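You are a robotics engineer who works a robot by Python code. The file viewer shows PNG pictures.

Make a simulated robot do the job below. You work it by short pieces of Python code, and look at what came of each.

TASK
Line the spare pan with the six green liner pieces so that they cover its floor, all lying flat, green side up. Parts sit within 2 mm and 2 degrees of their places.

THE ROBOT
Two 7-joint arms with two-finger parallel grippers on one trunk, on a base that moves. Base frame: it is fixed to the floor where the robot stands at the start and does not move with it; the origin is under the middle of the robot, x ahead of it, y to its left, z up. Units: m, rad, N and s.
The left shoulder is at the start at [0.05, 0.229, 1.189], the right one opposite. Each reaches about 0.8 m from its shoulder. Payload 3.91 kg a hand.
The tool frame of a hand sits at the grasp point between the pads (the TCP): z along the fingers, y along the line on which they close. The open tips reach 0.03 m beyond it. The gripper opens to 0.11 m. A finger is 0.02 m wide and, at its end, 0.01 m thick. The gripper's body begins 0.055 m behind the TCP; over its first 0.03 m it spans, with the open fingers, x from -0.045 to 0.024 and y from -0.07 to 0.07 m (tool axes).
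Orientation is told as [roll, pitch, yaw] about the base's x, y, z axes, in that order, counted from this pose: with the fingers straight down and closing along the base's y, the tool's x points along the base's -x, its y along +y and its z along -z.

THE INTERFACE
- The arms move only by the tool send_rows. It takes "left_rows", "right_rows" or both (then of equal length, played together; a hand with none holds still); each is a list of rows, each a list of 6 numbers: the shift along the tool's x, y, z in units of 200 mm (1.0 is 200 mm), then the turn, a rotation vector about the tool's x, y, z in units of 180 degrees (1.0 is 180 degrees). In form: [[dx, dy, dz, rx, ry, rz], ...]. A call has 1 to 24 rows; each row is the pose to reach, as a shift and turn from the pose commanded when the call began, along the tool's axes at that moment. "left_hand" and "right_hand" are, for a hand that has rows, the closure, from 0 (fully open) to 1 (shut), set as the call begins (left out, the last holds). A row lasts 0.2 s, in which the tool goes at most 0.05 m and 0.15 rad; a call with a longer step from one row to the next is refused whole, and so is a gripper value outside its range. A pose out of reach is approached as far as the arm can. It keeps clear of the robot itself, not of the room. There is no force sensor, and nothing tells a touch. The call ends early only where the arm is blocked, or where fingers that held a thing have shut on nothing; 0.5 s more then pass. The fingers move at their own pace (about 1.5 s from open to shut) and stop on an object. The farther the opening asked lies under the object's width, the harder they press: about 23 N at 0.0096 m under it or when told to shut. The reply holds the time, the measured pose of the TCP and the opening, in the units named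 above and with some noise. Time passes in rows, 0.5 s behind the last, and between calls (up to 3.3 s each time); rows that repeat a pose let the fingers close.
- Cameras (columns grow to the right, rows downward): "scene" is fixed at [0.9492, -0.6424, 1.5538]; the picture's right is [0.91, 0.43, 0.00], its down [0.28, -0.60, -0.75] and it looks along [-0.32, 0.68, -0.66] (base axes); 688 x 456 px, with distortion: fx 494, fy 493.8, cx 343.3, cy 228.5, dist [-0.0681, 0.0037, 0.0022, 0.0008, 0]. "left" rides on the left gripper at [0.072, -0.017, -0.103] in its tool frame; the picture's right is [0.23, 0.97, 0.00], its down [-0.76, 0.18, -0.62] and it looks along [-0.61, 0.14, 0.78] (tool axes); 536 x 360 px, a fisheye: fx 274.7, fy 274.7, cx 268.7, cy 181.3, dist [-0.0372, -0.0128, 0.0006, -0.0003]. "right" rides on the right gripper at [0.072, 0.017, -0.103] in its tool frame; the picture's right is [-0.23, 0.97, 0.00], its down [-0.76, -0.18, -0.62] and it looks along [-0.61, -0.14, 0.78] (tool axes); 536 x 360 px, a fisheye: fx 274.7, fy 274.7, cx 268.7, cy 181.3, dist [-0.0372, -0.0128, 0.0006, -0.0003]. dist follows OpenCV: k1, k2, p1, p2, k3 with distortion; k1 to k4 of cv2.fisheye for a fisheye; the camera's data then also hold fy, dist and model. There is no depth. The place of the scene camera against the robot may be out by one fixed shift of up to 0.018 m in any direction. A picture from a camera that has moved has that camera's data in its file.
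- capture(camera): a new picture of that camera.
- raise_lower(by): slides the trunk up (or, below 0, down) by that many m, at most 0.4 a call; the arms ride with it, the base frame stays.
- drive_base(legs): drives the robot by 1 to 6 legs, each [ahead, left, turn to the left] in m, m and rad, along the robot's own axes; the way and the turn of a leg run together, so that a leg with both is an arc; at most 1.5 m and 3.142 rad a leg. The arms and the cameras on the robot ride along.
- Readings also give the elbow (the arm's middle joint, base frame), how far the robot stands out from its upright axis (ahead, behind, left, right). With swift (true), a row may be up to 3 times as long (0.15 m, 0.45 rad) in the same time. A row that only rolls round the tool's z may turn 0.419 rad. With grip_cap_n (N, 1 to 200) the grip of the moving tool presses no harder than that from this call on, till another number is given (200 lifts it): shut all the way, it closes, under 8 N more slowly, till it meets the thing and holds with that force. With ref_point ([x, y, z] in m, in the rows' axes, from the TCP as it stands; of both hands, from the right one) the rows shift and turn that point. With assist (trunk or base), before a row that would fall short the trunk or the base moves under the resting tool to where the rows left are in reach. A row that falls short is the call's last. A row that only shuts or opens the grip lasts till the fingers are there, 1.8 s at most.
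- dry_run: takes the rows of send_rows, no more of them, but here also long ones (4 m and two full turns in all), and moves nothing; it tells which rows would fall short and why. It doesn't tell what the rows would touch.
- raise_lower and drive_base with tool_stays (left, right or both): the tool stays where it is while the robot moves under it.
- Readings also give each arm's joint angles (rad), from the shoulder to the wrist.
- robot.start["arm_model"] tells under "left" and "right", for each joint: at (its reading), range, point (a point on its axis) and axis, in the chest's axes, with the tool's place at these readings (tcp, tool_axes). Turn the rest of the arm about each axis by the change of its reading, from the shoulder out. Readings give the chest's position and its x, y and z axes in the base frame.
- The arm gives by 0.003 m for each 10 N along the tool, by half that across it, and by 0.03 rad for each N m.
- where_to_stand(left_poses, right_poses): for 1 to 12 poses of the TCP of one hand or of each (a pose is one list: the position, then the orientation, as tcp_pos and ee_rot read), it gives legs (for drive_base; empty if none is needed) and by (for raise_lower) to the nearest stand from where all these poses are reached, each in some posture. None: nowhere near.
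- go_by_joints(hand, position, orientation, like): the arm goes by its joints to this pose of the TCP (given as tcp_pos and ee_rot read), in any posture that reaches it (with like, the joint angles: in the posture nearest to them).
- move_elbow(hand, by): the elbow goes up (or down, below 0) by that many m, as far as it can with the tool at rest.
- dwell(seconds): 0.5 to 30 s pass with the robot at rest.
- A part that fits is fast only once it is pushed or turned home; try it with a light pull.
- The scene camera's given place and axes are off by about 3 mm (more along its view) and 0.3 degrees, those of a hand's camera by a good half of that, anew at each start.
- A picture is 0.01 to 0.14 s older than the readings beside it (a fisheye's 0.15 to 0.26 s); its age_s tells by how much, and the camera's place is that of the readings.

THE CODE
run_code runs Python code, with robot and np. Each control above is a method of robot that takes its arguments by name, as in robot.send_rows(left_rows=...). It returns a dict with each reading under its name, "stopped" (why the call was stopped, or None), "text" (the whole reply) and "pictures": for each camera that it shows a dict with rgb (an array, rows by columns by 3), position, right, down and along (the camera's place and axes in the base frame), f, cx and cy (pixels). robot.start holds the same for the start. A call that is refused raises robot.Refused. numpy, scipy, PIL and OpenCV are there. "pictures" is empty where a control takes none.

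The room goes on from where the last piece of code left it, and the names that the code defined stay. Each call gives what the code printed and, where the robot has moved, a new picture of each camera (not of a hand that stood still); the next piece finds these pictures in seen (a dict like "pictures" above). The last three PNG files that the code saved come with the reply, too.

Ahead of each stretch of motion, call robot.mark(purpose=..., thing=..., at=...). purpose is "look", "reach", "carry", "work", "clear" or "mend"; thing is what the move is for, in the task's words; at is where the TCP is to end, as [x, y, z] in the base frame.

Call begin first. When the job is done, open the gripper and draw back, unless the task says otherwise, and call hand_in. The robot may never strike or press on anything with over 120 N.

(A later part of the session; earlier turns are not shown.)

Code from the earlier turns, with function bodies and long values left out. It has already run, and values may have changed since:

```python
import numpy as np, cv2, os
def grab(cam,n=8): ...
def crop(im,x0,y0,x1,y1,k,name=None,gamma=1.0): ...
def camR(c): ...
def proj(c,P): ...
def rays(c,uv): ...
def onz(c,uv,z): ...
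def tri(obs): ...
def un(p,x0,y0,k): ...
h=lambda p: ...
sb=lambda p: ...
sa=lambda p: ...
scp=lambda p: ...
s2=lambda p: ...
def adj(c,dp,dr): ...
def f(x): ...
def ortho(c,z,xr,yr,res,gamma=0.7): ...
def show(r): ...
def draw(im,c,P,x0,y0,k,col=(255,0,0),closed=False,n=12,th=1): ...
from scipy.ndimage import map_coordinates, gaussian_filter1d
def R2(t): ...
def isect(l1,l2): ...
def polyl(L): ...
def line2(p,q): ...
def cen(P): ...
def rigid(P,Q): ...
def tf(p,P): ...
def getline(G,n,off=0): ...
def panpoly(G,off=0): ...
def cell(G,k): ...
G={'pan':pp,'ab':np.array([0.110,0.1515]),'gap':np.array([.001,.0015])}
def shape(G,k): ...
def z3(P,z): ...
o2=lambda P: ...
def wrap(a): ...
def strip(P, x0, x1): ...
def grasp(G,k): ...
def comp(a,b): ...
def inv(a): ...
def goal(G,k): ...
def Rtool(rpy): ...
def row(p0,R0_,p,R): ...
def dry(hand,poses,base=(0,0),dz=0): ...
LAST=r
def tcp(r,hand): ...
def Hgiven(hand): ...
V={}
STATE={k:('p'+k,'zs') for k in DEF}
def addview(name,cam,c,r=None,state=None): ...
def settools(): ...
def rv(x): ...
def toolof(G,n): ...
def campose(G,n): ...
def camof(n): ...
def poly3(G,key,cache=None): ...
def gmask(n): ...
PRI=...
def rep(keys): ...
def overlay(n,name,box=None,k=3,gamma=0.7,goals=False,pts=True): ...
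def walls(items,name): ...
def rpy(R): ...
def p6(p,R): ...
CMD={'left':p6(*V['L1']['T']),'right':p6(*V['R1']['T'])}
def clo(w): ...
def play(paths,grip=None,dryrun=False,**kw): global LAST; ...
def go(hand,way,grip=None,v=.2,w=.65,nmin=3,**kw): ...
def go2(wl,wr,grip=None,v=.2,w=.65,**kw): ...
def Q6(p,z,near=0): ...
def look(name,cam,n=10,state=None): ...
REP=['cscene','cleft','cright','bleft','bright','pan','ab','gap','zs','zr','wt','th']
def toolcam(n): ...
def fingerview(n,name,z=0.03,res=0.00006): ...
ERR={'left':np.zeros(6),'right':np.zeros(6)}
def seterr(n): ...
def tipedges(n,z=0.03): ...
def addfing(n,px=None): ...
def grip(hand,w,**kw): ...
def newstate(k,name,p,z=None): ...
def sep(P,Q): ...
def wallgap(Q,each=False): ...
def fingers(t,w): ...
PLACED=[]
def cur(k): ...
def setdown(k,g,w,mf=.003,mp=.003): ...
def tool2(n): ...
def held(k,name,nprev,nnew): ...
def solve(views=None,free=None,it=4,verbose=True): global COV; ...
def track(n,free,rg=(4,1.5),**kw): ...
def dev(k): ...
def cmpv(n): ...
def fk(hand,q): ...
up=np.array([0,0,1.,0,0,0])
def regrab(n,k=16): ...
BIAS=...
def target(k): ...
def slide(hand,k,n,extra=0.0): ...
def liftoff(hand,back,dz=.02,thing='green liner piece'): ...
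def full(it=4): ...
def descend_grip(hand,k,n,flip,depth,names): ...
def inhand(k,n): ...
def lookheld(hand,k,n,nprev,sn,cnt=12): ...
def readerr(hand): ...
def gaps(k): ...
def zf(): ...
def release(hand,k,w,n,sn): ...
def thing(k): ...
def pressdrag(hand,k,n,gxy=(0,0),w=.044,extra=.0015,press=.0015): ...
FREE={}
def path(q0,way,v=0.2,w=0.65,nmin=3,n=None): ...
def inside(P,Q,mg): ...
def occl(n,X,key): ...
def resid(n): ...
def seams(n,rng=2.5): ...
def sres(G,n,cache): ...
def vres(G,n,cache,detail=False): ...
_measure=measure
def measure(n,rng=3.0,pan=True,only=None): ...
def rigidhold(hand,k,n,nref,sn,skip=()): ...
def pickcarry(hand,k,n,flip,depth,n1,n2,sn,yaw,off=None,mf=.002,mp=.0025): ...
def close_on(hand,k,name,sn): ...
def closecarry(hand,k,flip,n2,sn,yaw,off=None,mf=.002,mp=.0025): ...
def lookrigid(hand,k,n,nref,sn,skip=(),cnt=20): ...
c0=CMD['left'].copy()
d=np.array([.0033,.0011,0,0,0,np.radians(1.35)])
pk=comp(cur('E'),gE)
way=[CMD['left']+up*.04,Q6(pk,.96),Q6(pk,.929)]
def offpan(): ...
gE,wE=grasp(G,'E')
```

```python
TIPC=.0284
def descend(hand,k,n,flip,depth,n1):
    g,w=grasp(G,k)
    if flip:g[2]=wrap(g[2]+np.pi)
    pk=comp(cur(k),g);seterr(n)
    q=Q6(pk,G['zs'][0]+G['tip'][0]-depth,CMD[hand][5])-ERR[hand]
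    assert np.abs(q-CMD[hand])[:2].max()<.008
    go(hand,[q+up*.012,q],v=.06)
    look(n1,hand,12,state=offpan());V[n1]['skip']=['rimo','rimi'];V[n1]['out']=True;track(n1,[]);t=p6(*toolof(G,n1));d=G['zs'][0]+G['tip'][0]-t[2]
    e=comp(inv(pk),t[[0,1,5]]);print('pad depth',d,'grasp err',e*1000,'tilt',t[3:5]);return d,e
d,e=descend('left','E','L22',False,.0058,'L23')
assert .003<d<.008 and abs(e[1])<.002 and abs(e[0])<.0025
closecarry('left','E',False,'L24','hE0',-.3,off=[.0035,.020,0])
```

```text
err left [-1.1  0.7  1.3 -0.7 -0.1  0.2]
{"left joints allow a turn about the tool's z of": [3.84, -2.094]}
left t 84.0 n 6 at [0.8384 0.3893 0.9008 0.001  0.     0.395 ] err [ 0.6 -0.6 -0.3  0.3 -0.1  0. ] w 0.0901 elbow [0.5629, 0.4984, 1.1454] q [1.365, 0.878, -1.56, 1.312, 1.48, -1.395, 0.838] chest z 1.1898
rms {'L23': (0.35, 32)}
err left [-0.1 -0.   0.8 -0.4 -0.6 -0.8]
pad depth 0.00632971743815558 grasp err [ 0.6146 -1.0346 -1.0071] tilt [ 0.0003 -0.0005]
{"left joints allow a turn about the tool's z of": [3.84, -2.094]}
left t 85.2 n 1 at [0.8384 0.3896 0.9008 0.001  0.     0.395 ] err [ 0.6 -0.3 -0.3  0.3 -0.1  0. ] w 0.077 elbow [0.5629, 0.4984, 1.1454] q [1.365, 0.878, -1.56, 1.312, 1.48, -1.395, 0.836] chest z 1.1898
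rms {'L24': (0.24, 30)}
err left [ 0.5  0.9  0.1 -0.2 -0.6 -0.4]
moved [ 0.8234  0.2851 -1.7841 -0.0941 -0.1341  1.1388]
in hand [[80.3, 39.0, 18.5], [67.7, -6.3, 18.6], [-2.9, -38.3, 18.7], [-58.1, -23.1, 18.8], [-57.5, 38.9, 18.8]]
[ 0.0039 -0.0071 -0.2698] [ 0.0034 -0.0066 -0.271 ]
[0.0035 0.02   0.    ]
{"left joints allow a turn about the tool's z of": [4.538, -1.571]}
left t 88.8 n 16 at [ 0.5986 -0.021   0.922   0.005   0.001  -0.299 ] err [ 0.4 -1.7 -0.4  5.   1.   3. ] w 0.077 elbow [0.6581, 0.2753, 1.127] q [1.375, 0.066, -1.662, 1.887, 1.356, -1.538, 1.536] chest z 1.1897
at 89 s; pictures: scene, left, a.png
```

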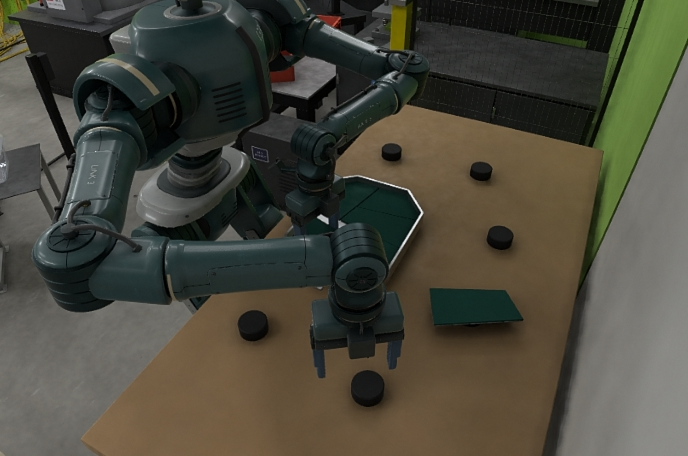

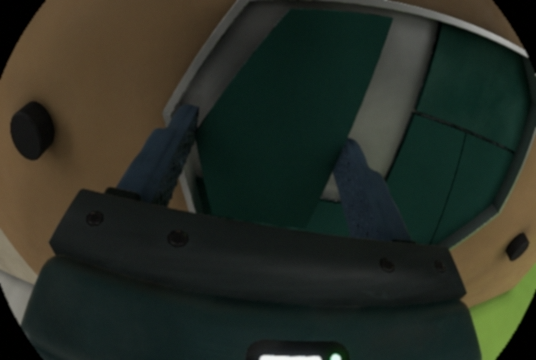

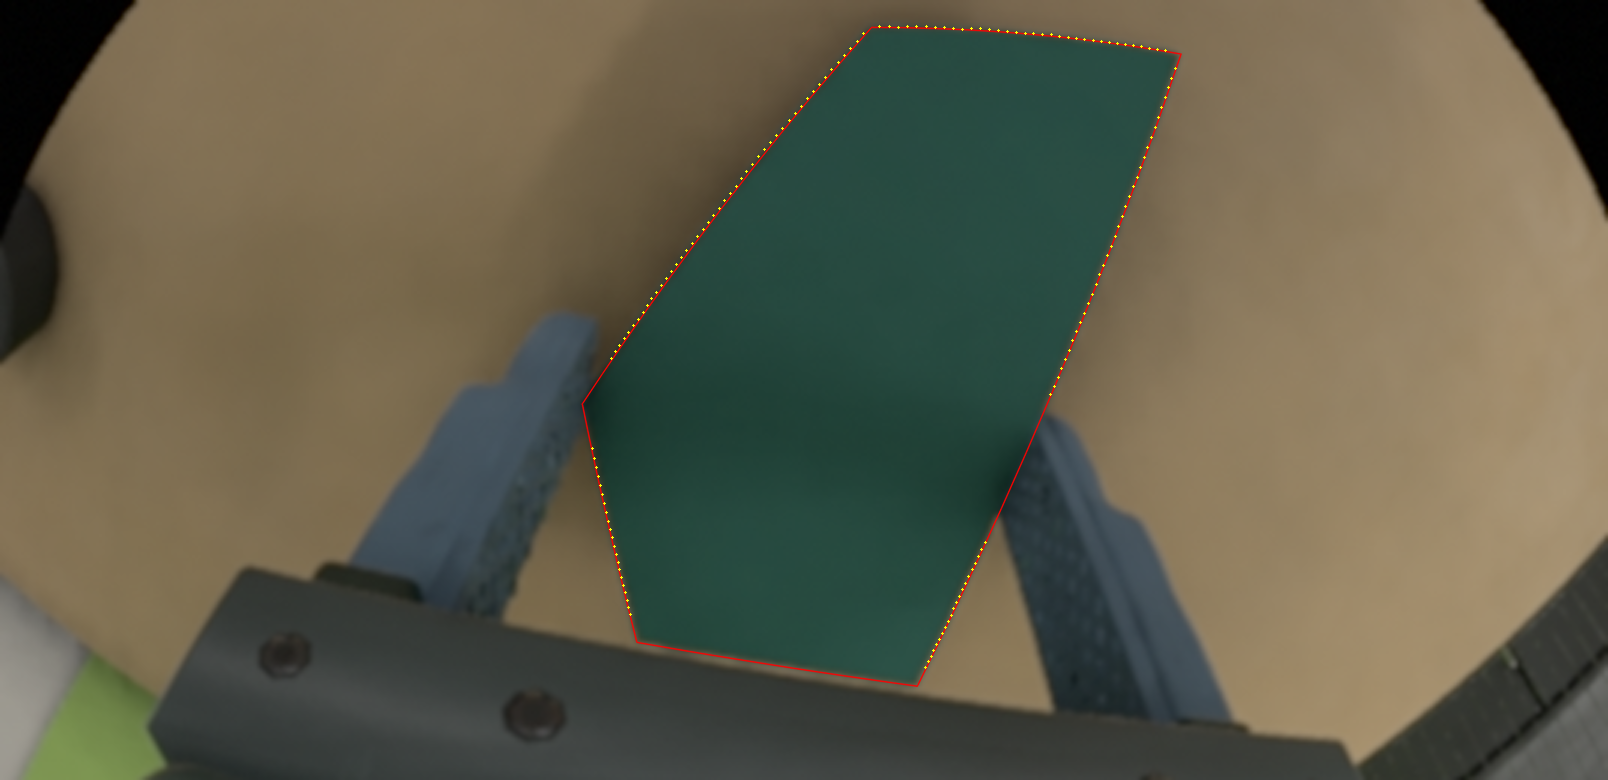

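```python
readerr('left');lookrigid('left','E','L25','L24','hE1');overlay('L25','a.png',gamma=.55)
print([wallgap(F)*1000 for F in fingers(tool2('L25'),.083)])
```

```text
rms {'L25': (1.12, 96)}
held edge residuals px [(0, -0.08), (1, -0.5), (2, -0.5), (4, 0.07)]
err left [ 0.6 -1.3  1.6 -0.   1.4  2.3]
L25 [('B', 3, 0.04), ('D', 3, 0.81), ('F', 0, -0.22), ('rimo', 0, 0.23), ('rimo', 1, -0.02), ('rimo', 2, 0.07), ('rimo', 5, 0.0), ('rimo', 6, 0.25), ('rimi', 0, 0.07), ('rimi', 1, -0.45), ('rimi', 2, -0.13), ('rimi', 5, -0.5), ('rimi', 6, -0.22), ('B|A', [3.6, 3.5, 3.9, 4.0, 3.9, 3.7], 0.4), ('B|D', [3.4, 3.5, 3.5, 3.4], 0.01), ('D|A', [4.6, 4.5, 4.0, 3.8, 3.7, 3.6, 3.5, 3.4], -0.08)]
L25 vis [ 0.5988 -0.0206  0.924  -0.      0.0014 -0.2997] read [ 0.5986 -0.021   0.922   0.005   0.001  -0.299 ] cam [ 0.5991 -0.0202  0.9227  0.0026  0.0039 -0.2997]
E off goal: mm [ 4.07 18.68] deg 0.13 top-floor 41.79
E gaps {'near': 4.37, 'NR': 17.56, 'right': 19.83} {'B': 51.27, 'A': 114.44, 'D': 56.97, 'F': 2.91}
[np.float64(72.32915406033179), np.float64(-0.25189239269902963)]
at 89 s; pictures: a.png
```

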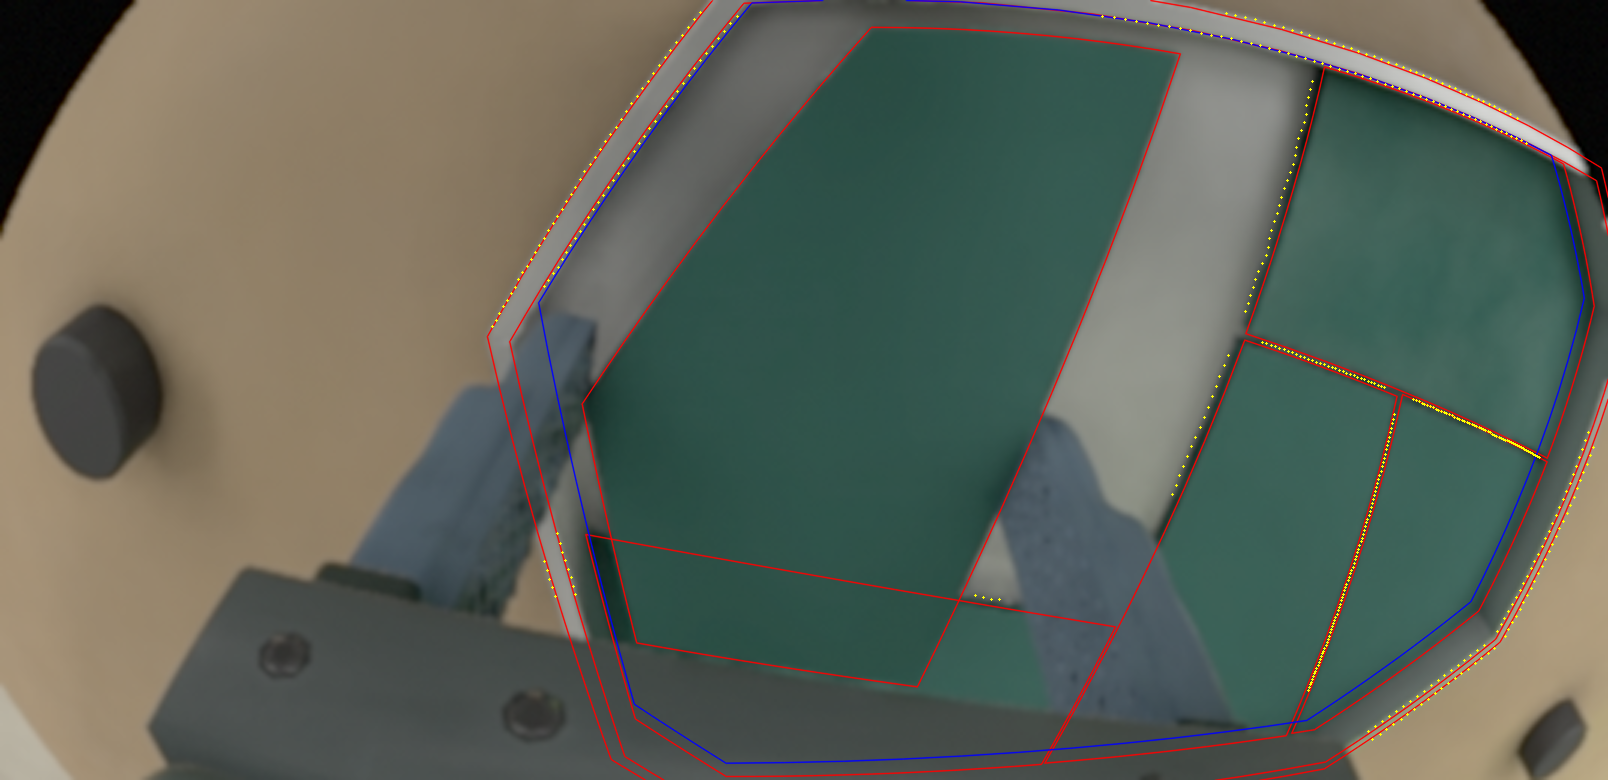

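```python
def measure(n,rng=3.0,pan=True,only=None):
    _measure(n,rng,pan,only)
    V[n]['obs']=[o for o in V[n]['obs'] if not(o['dz'] and len(o['key'])>1 and o['key'][2]=='zt')]
    if only is None: seams(n,max(rng,2.5))
rigidhold('left','E','L25','L24','hE1');full();rigidhold('left','E','L25','L24','hE1');[dev(k) for k in PLACED+['E']];resid('L25')
g=comp(inv(cur('E')),tool2('L25'));pe=goal(G,'E')+[.0047,.0225,0];pl=comp(pe,g)
print([wallgap(F)*1000 for F in fingers(pl,.083)],sep(tf(pe,shape(G,'E')),tf(cur('F'),shape(G,'F'))))
q=Q6(pl,zf()+TIPC+.0015,-.3)-ERR['left']
go('left',[q+up*.028,q+up*.015,q],v=.06)
lookrigid('left','E','L26','L24','hE2');V['L26']['out']=True
P=tf(cur('E'),shape(G,'E'))
if wallgap(P)>.001 and sep(P,tf(cur('F'),shape(G,'F')))>.001 and toolof(G,'L26')[0][2]<zf()+TIPC+.0045: grip('left',.0825)
else: overlay('L26','a.png',gamma=.55)
```

```text
rms {'L25': (1.19, 82)}
held edge residuals px [(0, -0.09), (1, -0.51), (2, -0.52), (4, 0.09)]
err left [ 0.7 -1.6  1.3  1.4  0.7  3.6]
rms {'L25': (0.8, 83)}
held edge residuals px [(0, -0.08), (1, -0.46), (2, -0.5), (4, 0.06)]
err left [ 0.7 -1.3  1.2  1.5  0.7  2.7]
B off goal: mm [-0.38  0.2 ] deg 0.13 top-floor 6.0
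A off goal: mm [0.15 0.91] deg 0.02 top-floor 6.0
D off goal: mm [0.33 0.11] deg -0.23 top-floor 6.0
F off goal: mm [0.59 0.29] deg -0.21 top-floor 6.0
E off goal: mm [ 4.04 18.41] deg 0.13 top-floor 41.42
L25 [('rimo', 0, 0.07), ('rimo', 1, 0.06), ('rimo', 2, 0.04), ('rimo', 5, 0.02), ('rimo', 6, 0.22), ('rimi', 0, -0.05), ('rimi', 1, -0.32), ('rimi', 2, -0.14), ('rimi', 5, -0.43), ('rimi', 6, -0.2), ('B|A', [3.6, 3.7, 3.6, 3.9, 4.0, 3.9, 3.8], 0.08), ('B|D', [3.4, 3.5, 3.5, 3.4], -0.03), ('D|A', [4.6, 4.5, 4.0, 3.8, 4.1, 3.6, 3.5, 3.7], -0.1)]
[np.float64(73.1592070731802), np.float64(3.257911257498424)] 0.0034562279068560617
{"left joints allow a turn about the tool's z of": [4.538, -1.745]}
left t 90.2 n 6 at [ 0.6    -0.0152  0.8908 -0.002  -0.001  -0.304 ] err [ 1.1  0.  -1.4 -0.5 -0.3  0.3] w 0.077 elbow [0.6535, 0.2822, 1.1121] q [1.326, 0.087, -1.714, 1.874, 1.288, -1.489, 1.513] chest z 1.1898
rms {'L26': (0.45, 66)}
held edge residuals px [(0, -0.52), (1, -0.71), (2, -0.49), (4, 0.07)]
err left [ 0.8 -0.1  1.9 -1.4  0.1  0. ]
L26 [('rimo', 0, 0.04), ('rimo', 1, 0.05), ('rimo', 5, 0.18), ('rimi', 0, -0.04), ('rimi', 1, -0.24), ('rimi', 5, -0.39), ('rimi', 6, 0.03), ('B|A', [3.4, 3.3, 3.9, 3.8, 3.7, 3.6, 3.7], 0.06), ('B|D', [3.0, 3.3, 3.4, 3.2], -0.04), ('D|A', [4.1, 4.0, 3.8, 3.7, 3.6, 3.5, 3.4], -0.04)]
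L26 vis [ 0.5997 -0.0153  0.8941 -0.003  -0.0006 -0.3043] read [ 0.6    -0.0152  0.8908 -0.002  -0.001  -0.304 ] cam [ 0.6015 -0.0138  0.8932 -0.0022 -0.002  -0.3038]
E off goal: mm [ 4.88 23.59] deg -0.15 top-floor 11.92
E gaps {'near': 5.29, 'NR': 21.96, 'right': 24.75} {'B': 45.78, 'A': 109.07, 'D': 51.74, 'F': 3.68}
{"left joints allow a turn about the tool's z of": [4.538, -1.745]}
left t 90.8 n 1 at [ 0.6    -0.0154  0.8907  0.     -0.001  -0.304 ] err [ 1.1 -0.2 -1.5  1.5 -0.3  0.3] w 0.0829 elbow [0.653, 0.2815, 1.1109] q [1.326, 0.086, -1.714, 1.873, 1.288, -1.491, 1.513] chest z 1.1897
at 91 s; pictures: scene, left
```

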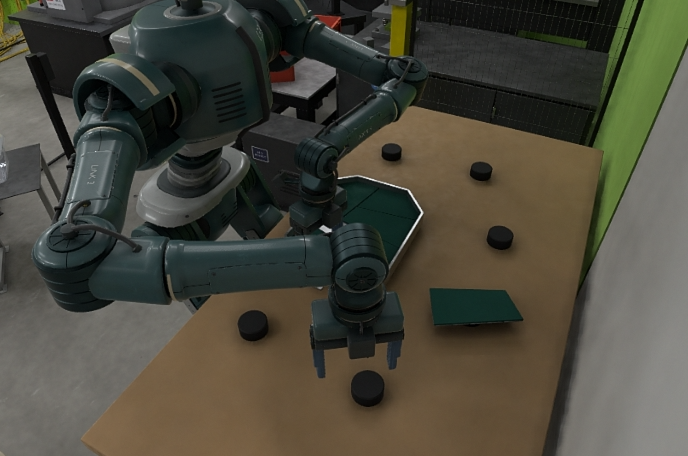

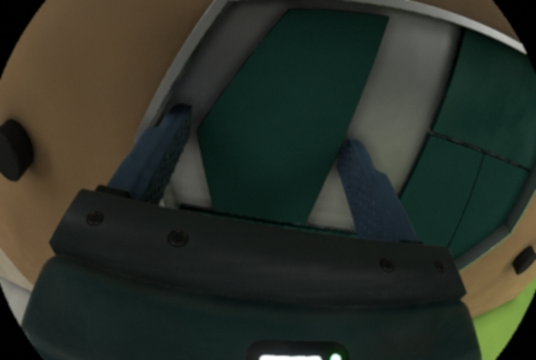

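```python
print(LAST['left_gripper_width'])
newstate('E','sE1',cur('E'),'zt');look('L27','left',20);track('L27',['sE1'],rg=(4,1.5));resid('L27');cmpv('L27');dev('E');gaps('E');overlay('L27','a.png',gamma=.55)
```

```text
0.0829
rms {'L27': (0.59, 83)}
err left [ 0.9 -0.2 -0.3 -0.2 -0.5 -0. ]
L27 [('E', 2, 0.01), ('E', 4, 0.0), ('rimo', 0, 0.03), ('rimo', 1, 0.07), ('rimo', 5, 0.13), ('rimo', 6, 0.62), ('rimi', 0, -0.03), ('rimi', 1, -0.34), ('rimi', 5, -0.38), ('rimi', 6, -0.07), ('B|A', [3.6, 3.3, 3.7, 4.0, 3.5, 3.6, 3.7], 0.07), ('B|D', [3.2, 3.1, 3.2, 3.7], -0.05), ('D|A', [4.5, 4.0, 3.8, 3.7, 4.0, 3.5, 3.7], -0.03)]
L27 vis [ 0.5998 -0.0154  0.8919 -0.0017 -0.0013 -0.3043] read [ 0.6    -0.0154  0.8907  0.     -0.001  -0.304 ] cam [ 0.6014 -0.014   0.893  -0.0004 -0.0017 -0.304 ]
E off goal: mm [ 4.17 23.84] deg -0.03 top-floor 6.0
E gaps {'near': 4.57, 'NR': 21.74} {'B': 45.82, 'A': 109.09, 'D': 51.76, 'F': 4.37}
at 91 s; pictures: a.png
```

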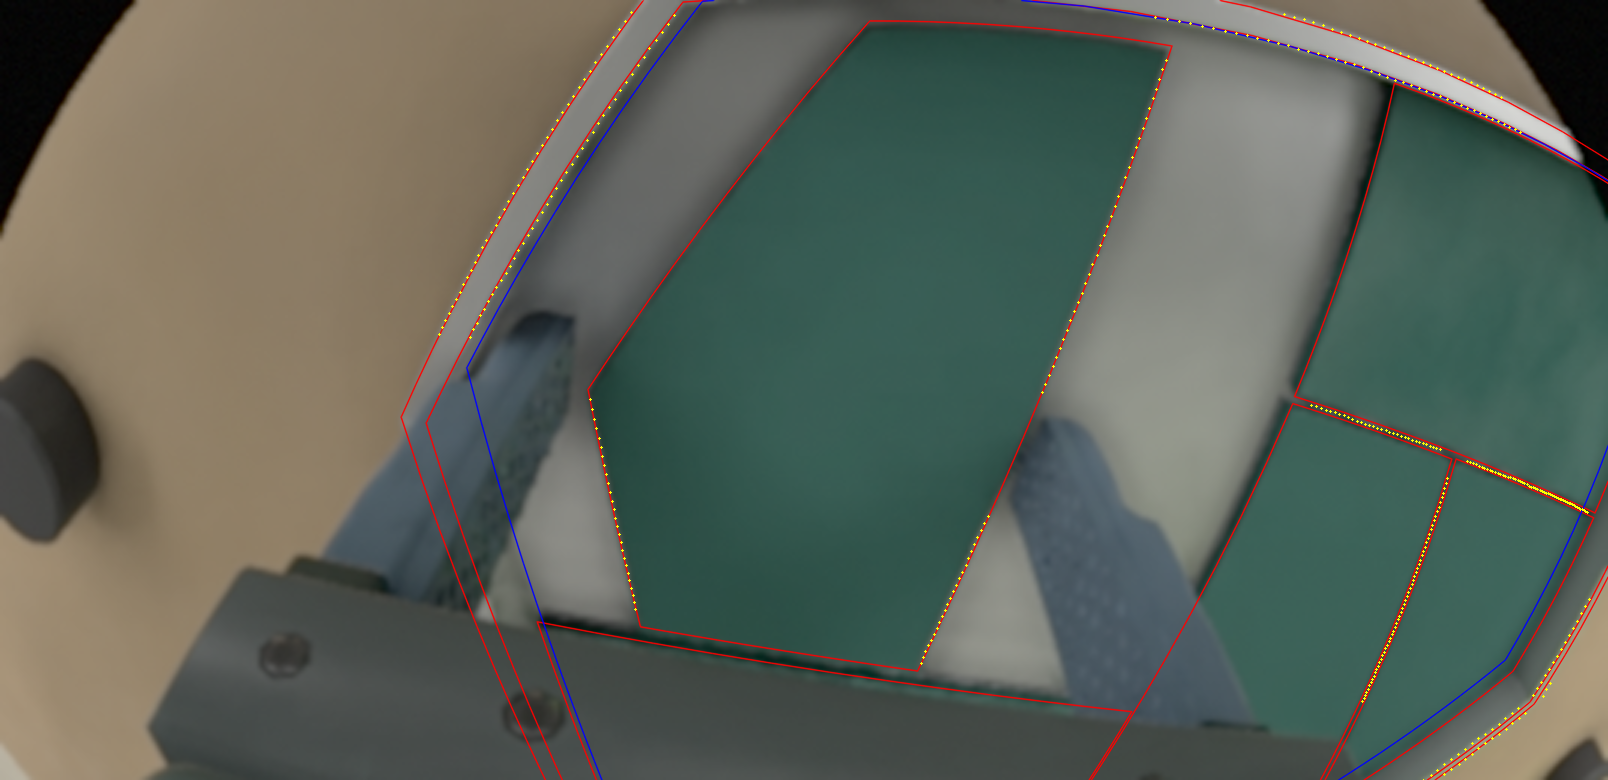

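```python
_measure('L27',2);V['L27']['obs']=[o for o in V['L27']['obs'] if not(o['dz'] and o['key'][0] in PLACED)];seams('L27');solve(['L27'],['vL27','sE1']);resid('L27');dev('E');seterr('L27')
BIAS['E']=[0.0001,-.0004,0]
pressdrag('left','E','L27',(0,-.001),w=.036,extra=.0013,press=.0024)
```

```text
rms {'L27': (0.61, 91)}
L27 [('E', 1, -0.06), ('E', 2, -0.12), ('E', 4, -0.03), ('rimo', 0, 0.03), ('rimo', 1, 0.1), ('rimo', 5, 0.07), ('rimo', 6, 0.54), ('rimi', 0, -0.04), ('rimi', 1, -0.36), ('rimi', 5, -0.42), ('rimi', 6, -0.15), ('B|A', [3.6, 3.5, 3.7, 4.0, 3.5, 3.6, 3.7], 0.07), ('B|D', [3.2, 3.1, 3.2, 3.7], 0.02), ('D|A', [4.5, 4.0, 3.8, 3.7, 4.0, 3.5, 3.7], 0.04)]
E off goal: mm [ 5.64 23.59] deg -0.01 top-floor 6.0
err left [ 0.9 -0.1  0.1 -2.3 -1.3 -0.1]
{"left joints allow a turn about the tool's z of": [4.538, -1.745]}
left t 91.8 n 4 at [ 0.5991 -0.0159  0.9043  0.     -0.002  -0.304 ] err [ 0.2 -0.7 -0.2  1.5 -1.3  0.3] w 0.0829 elbow [0.6568, 0.2784, 1.1169] q [1.344, 0.086, -1.691, 1.888, 1.311, -1.511, 1.522] chest z 1.1897
{"left joints allow a turn about the tool's z of": [4.538, -1.745]}
left t 94.9 n 14 at [ 0.5926 -0.0332  0.8983 -0.001  -0.002  -0.306 ] err [ 2.8  1.4  2.8 -3.3 -3.3 -1.8] w 0.0355 elbow [0.6558, 0.26, 1.1077] q [1.321, 0.023, -1.698, 1.843, 1.293, -1.515, 1.539] chest z 1.1897
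at 95 s; pictures: scene, left
```

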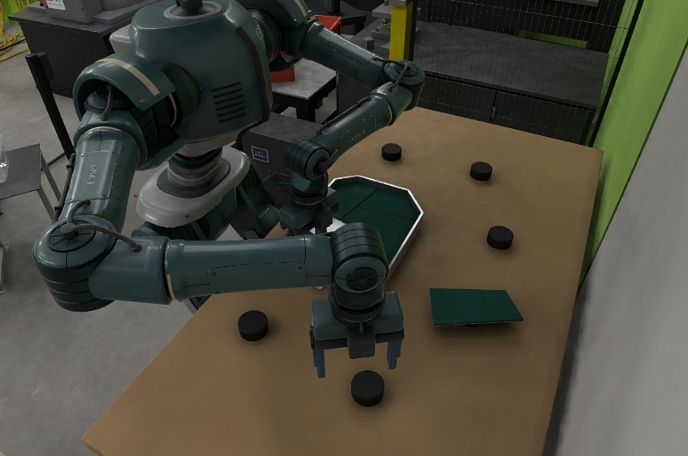

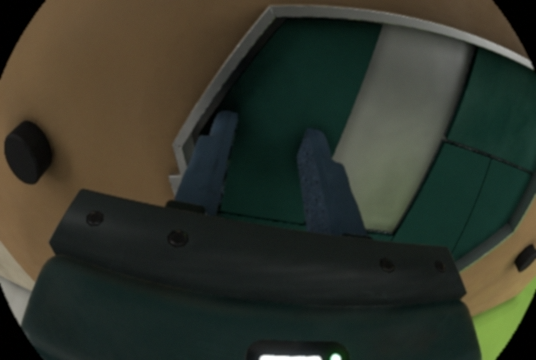

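```python
newstate('E','sE2',target('E'),'zt');PRI['sE2']=(G['sE2'].copy(),np.array([.001,.002,.02]));look('L28','left',24);track('L28',['sE2'],rg=(6,3,1.5));resid('L28');dev('E');gaps('E');print((ERR['left']-FREE['left'])*1000);cmpv('L28');overlay('L28','a.png',gamma=.5)
crop(V['L28']['c']['rgb'],150,0,430,240,5,'b.png',.45)
```

```text
rms {'L28': (0.69, 34)}
err left [ 1.4  1.5  2.  -3.6 -2.3 -2.1]
L28 [('rimo', 5, 0.2), ('rimi', 5, -0.44), ('rimi', 6, -0.16), ('B|A', [3.7, 3.8, 4.0, 3.6, 4.2, 4.1, 4.0], 0.01), ('B|D', [3.1, 3.8, 3.3, 3.5], -0.02), ('D|A', [5.2, 4.6, 4.9, 4.4, 4.2, 4.1, 4.0, 3.9], 0.01)]
E off goal: mm [ 0.1 -0.4] deg 0.0 top-floor 6.0
E gaps {'near': 1.27, 'NR': 0.93, 'right': 0.76} {'B': 70.43, 'A': 133.46, 'D': 76.12, 'F': 1.15}
[ 0.4947  1.6608  1.9206 -1.3666 -1.0072 -2.0319]
L28 vis [ 0.5912 -0.033   0.8975 -0.0014 -0.001  -0.3063] read [ 0.5926 -0.0332  0.8983 -0.001  -0.002  -0.306 ] cam [ 0.5914 -0.0324  0.8985  0.0002 -0.0026 -0.3055]
at 95 s; pictures: a.png, b.png
```

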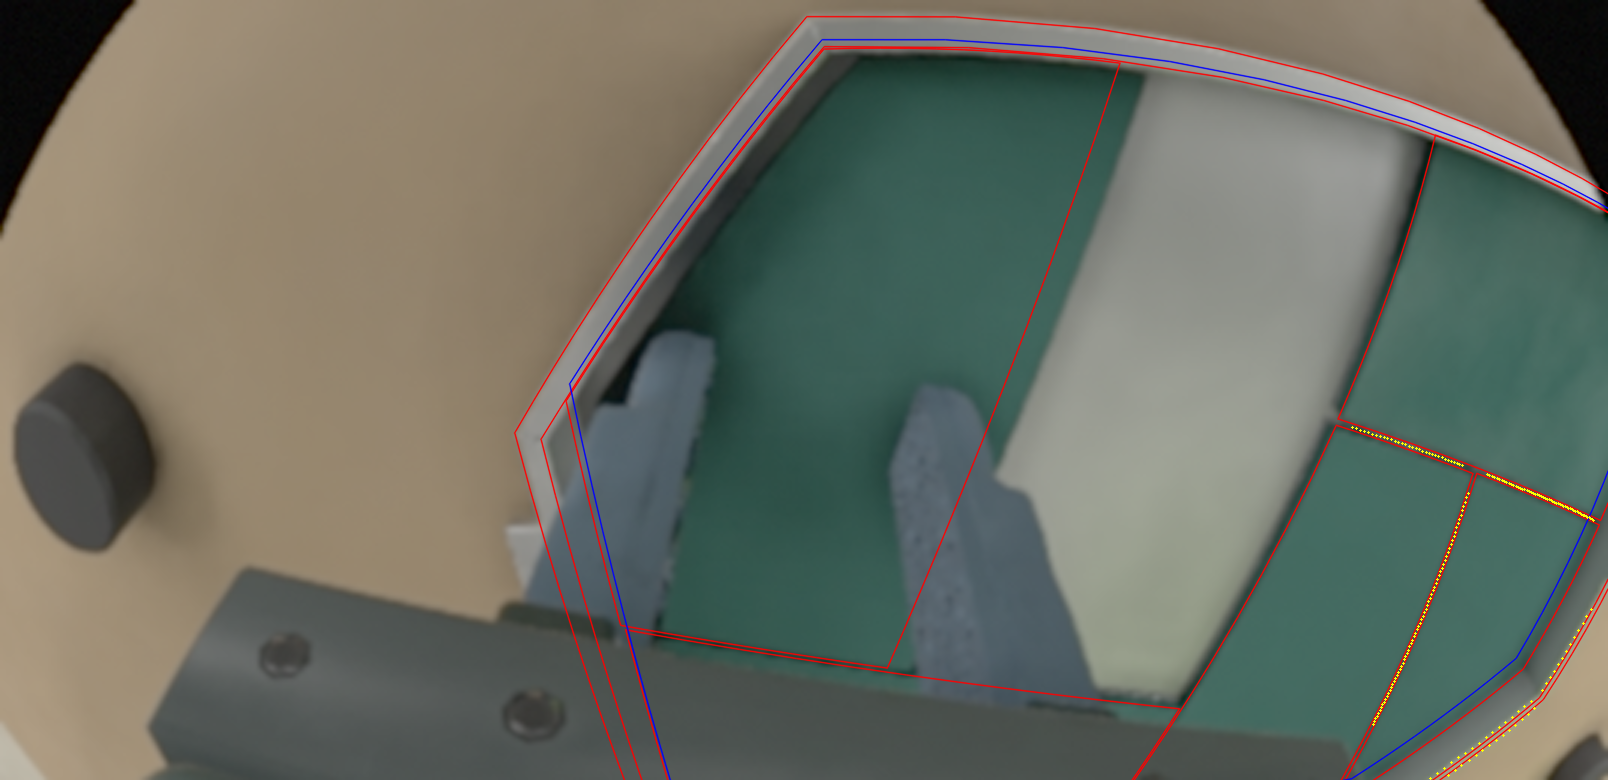

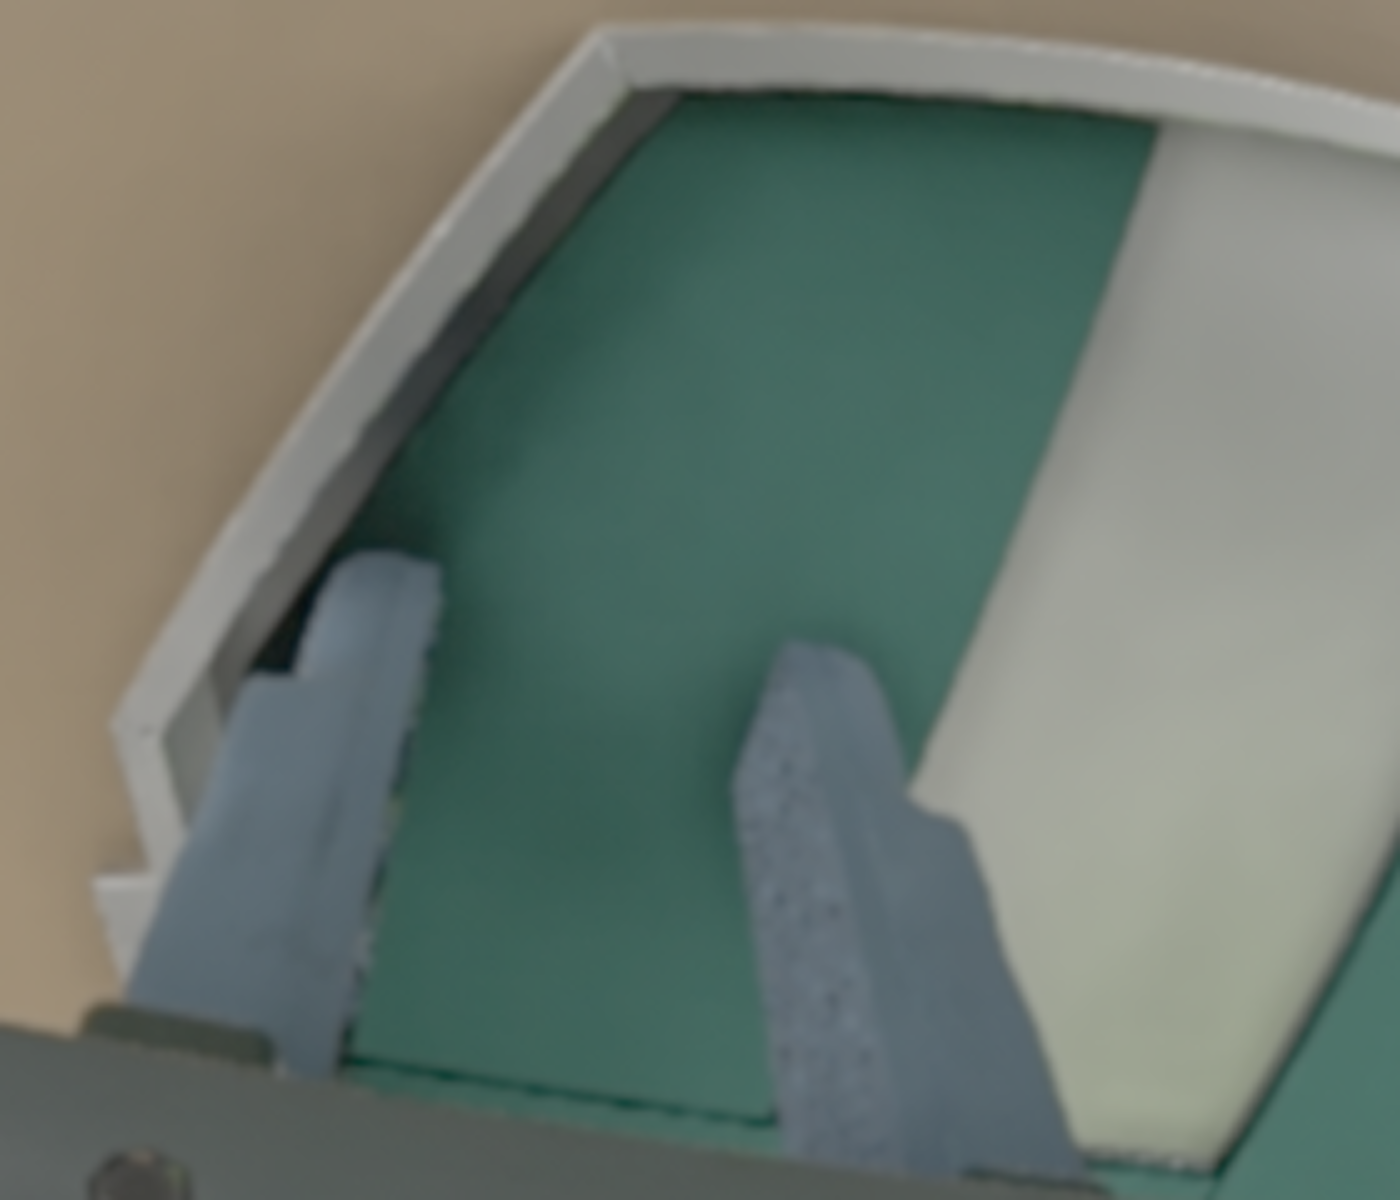

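```python
def _measure(n,rng=3.0,pan=True,only=None):
    v=V[n];c=camof(n);m=gmask(n);im=c['rgb'];obs=[];Rc=camR(c)
    keys=[(k,)+st for k,st in v['state'].items() if st is not None and (only is None or k in only)]+([('rimo',),('rimi',)] if pan else [])
    ss=np.arange(-rng-3,rng+3.01,.25)
    for key in keys:
        P=poly3(G,key)
        for i in range(len(P)):
            if (key[0],i) in v.get('skip',()) or key[0] in v.get('skip',()):continue
            a,b=P[i].copy(),P[(i+1)%len(P)].copy();e=b-a;L=np.linalg.norm(e);nn=np.array([e[1],-e[0],0])/L
            dn=(c['position']-a)@nn;near=dn>0
            if key[0]=='rimo' and dn>.001:continue
            dz=0.5 if near and len(key)>1 else 0
            a[2]-=dz*G['th'][0];b[2]-=dz*G['th'][0]
            if min(((a-c['position'])@Rc)[2],((b-c['position'])@Rc)[2])<-0.1:continue
            Lp=np.linalg.norm(np.diff(proj(c,np.linspace(a,b,8)),axis=0),axis=1).sum()
            if Lp<9:continue
            t=np.linspace(3/Lp,1-3/Lp,int(max(3,Lp/1.5)));X=a+t[:,None]*e
            uv=proj(c,X);tg=proj(c,X+e*1e-3)-uv;tg/=np.linalg.norm(tg,axis=1)[:,None]
            nr=np.c_[tg[:,1],-tg[:,0]];sc=((proj(c,X+nn*1e-3)-uv)*nr).sum(1);nr*=np.sign(sc)[:,None]
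            ok=~occl(n,X,key)&((X-c['position'])@Rc[:,2]>0.01)&(np.abs(sc)>0.12)
            for o in(-3,0,3):
                q=uv+nr*o;ok&=map_coordinates(m,[q[:,1],q[:,0]],order=0,cval=0)>0
            if ok.sum()<4:continue
            uv=uv[ok];nr=nr[ok];q=uv[:,None]+nr[:,None]*ss[None,:,None]
            pr=np.stack([map_coordinates(im[...,j],[q[...,1],q[...,0]],order=1,mode='nearest') for j in range(3)],-1)
            lum=pr@[.3,.59,.11]
            sig=-(pr[...,2]+lum)/2 if key[0]=='rimo' else lum if key[0]=='rimi' else (pr[...,0]+lum)/2
            g=gaussian_filter1d(gaussian_filter1d(sig,2.0,axis=1,order=1),0.8,axis=0)*4
            gi=np.where(np.abs(ss)<=rng,g,-1e9);j=gi.argmax(1);I=np.arange(len(j))
            g0,g1,g2=g[I,j-1],g[I,j],g[I,j+1]
            wv=np.clip(g-0.4*g1[:,None],0,None)*(np.abs(ss[None]-ss[j][:,None])<=2);s=(wv*ss).sum(1)/np.maximum(wv.sum(1),1e-9)
            good=(g1>2.5)&(g1>=g0)&(g1>=g2)
            if len(key)>1:
                ins=pr[I,np.clip(j-11,0,None)];good&=(ins[:,1]>ins[:,0]*1.25)&(ins[:,1]>ins[:,2]*1.0)
                q=uv+nr*(s[:,None]+5);out=np.stack([map_coordinates(im[...,jj],[q[:,1],q[:,0]],order=1,mode='nearest') for jj in range(2)],-1);good&=out[:,1]<out[:,0]*1.2
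            if good.sum()<4:continue
            pt=(uv+nr*s[:,None])[good];d=rays(c,pt)@Rc
            nb=int(np.clip(len(d)//6,2,8));D=np.array([x.mean(0) for x in np.array_split(d,nb)]);D/=np.linalg.norm(D,axis=1)[:,None]
            sg=0.15 if (len(key)>1 and not near) else (0.22 if key[0]=='rimo' else 0.4)
            obs.append(dict(key=key,i=i,dz=dz,D=D,sg=sg,pt=pt))
    v['obs']=obs
G['sE2']=goal(G,'E')+[.001,.005,0];PRI['sE2']=(G['sE2'].copy(),np.array([.001,.003,.02]));track('L28',['sE2'],rg=(5,3,1.5));resid('L28');dev('E');gaps('E');overlay('L28','a.png',(150,0,430,240),5,gamma=.45)
print([wallgap(F)*1000 for F in fingers(comp(target('E'),comp(inv(cur('E')),tool2('L28'))),.0355)])
```

```text
rms {'L28': (0.67, 58)}
err left [ 1.   1.   2.6 -4.6 -1.9 -2.8]
L28 [('E', 4, -0.0), ('rimo', 5, 0.29), ('rimi', 0, 0.09), ('rimi', 1, -0.04), ('rimi', 5, -0.36), ('rimi', 6, -0.09), ('B|A', [3.7, 3.9, 4.0, 3.6, 4.3, 4.1, 4.3], 0.02), ('B|D', [3.1, 3.8, 3.6, 3.5], -0.03), ('D|A', [4.8, 4.6, 4.9, 4.4, 4.6, 4.1, 4.4, 3.9], -0.03)]
E off goal: mm [0.99 4.67] deg -0.04 top-floor 6.0
E gaps {'near': 2.0, 'NR': 5.28, 'right': 5.82} {'B': 65.23, 'A': 128.34, 'D': 71.0, 'F': 1.81}
[np.float64(43.876798480813825), np.float64(1.8816559769984746)]
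at 95 s; pictures: a.png
```

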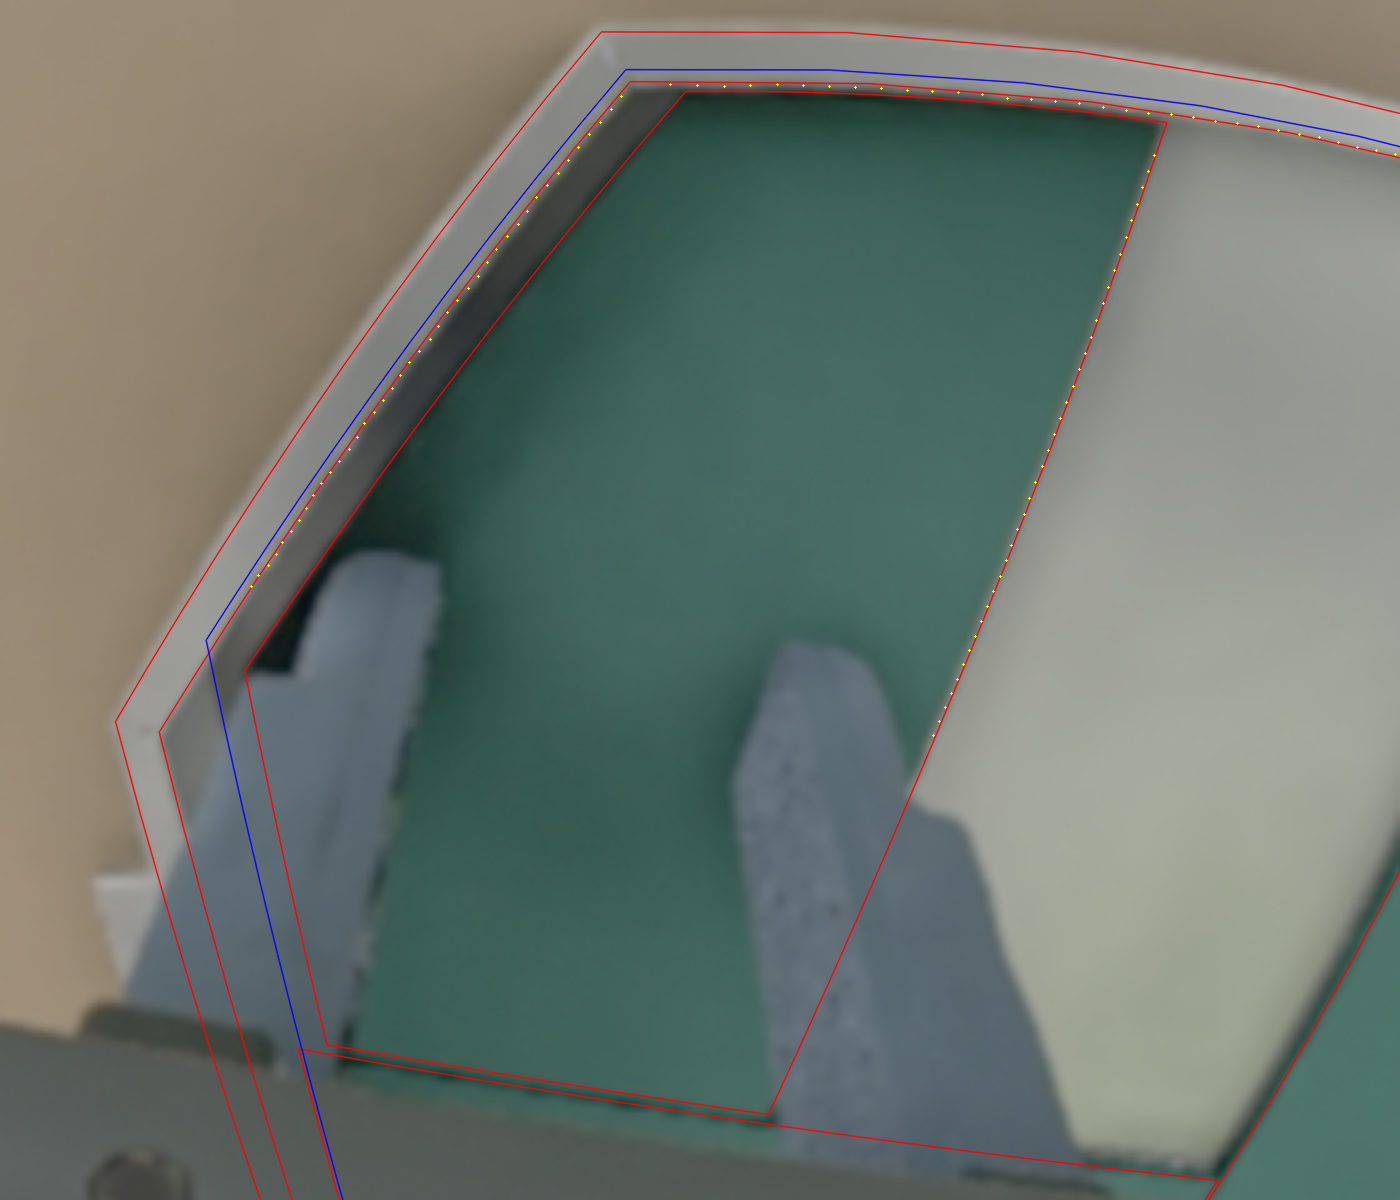

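```python
go('left',[CMD['left']+[-.0011,-.0058,0,0,0,0]],v=.025)
```

```text
{"left joints allow a turn about the tool's z of": [4.538, -1.745]}
left t 96.0 n 4 at [ 0.5901 -0.0389  0.8971  0.002   0.001  -0.306 ] err [ 1.4  1.5  1.6 -0.3 -0.3 -1.8] w 0.0355 elbow [0.6514, 0.2524, 1.112] q [1.319, 0.003, -1.696, 1.827, 1.295, -1.517, 1.543] chest z 1.1898
at 96 s; pictures: scene, left
```

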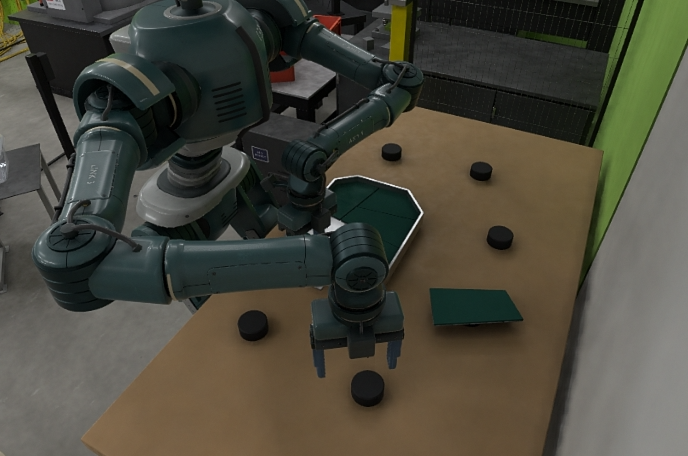

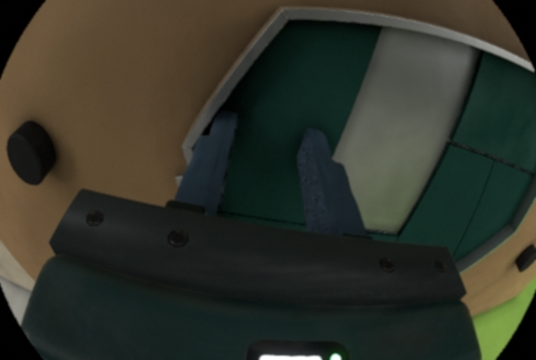

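```python
newstate('E','sE3',target('E'),'zt');PRI['sE3']=(G['sE3'].copy(),np.array([.0007,.002,.02]));look('L29','left',24);track('L29',['sE3'],rg=(6,3,1.5));resid('L29');dev('E');gaps('E');print((ERR['left']-FREE['left'])*1000);cmpv('L29');overlay('L29','a.png',gamma=.5)
crop(V['L29']['c']['rgb'],150,0,430,240,5,'b.png',.45)
def slot(p):
    P=tf(p,shape(G,'C'));return np.array([wallgap(P)]+[sep(P,tf(cur(j),shape(G,j))) for j in 'BDFE'])*1000
print('C slot near,B,D,F,E',slot(goal(G,'C')))
```

```text
rms {'L29': (0.55, 58)}
err left [ 0.7  1.5  2.2 -2.3  0.4 -1.4]
L29 [('E', 4, -0.0), ('rimo', 5, 0.32), ('rimi', 0, 0.17), ('rimi', 1, -0.09), ('rimi', 5, -0.39), ('rimi', 6, 0.0), ('B|A', [3.8, 3.7, 4.1, 4.2, 4.4, 4.3], 0.03), ('B|D', [3.4, 3.3, 3.4, 3.5], -0.04), ('D|A', [5.0, 4.9, 5.2, 4.2, 4.5, 4.3, 4.6, 4.5], -0.06)]
E off goal: mm [ 0.09 -0.77] deg -0.01 top-floor 6.0
E gaps {'near': 1.27, 'NR': 0.64, 'right': 0.38} {'B': 70.78, 'A': 133.82, 'D': 76.48, 'F': 1.06}
[-0.2275  1.6291  2.1863 -0.0348  1.7439 -1.2703]
L29 vis [ 0.5894 -0.0389  0.8977 -0.      0.0017 -0.3056] read [ 0.5901 -0.0389  0.8971  0.002   0.001  -0.306 ] cam [ 0.5893 -0.0369  0.8966  0.0014  0.0001 -0.3062]
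C slot near,B,D,F,E [1.1596 1.2058 1.2913 1.5891 1.8517]
at 96 s; pictures: a.png, b.png
```

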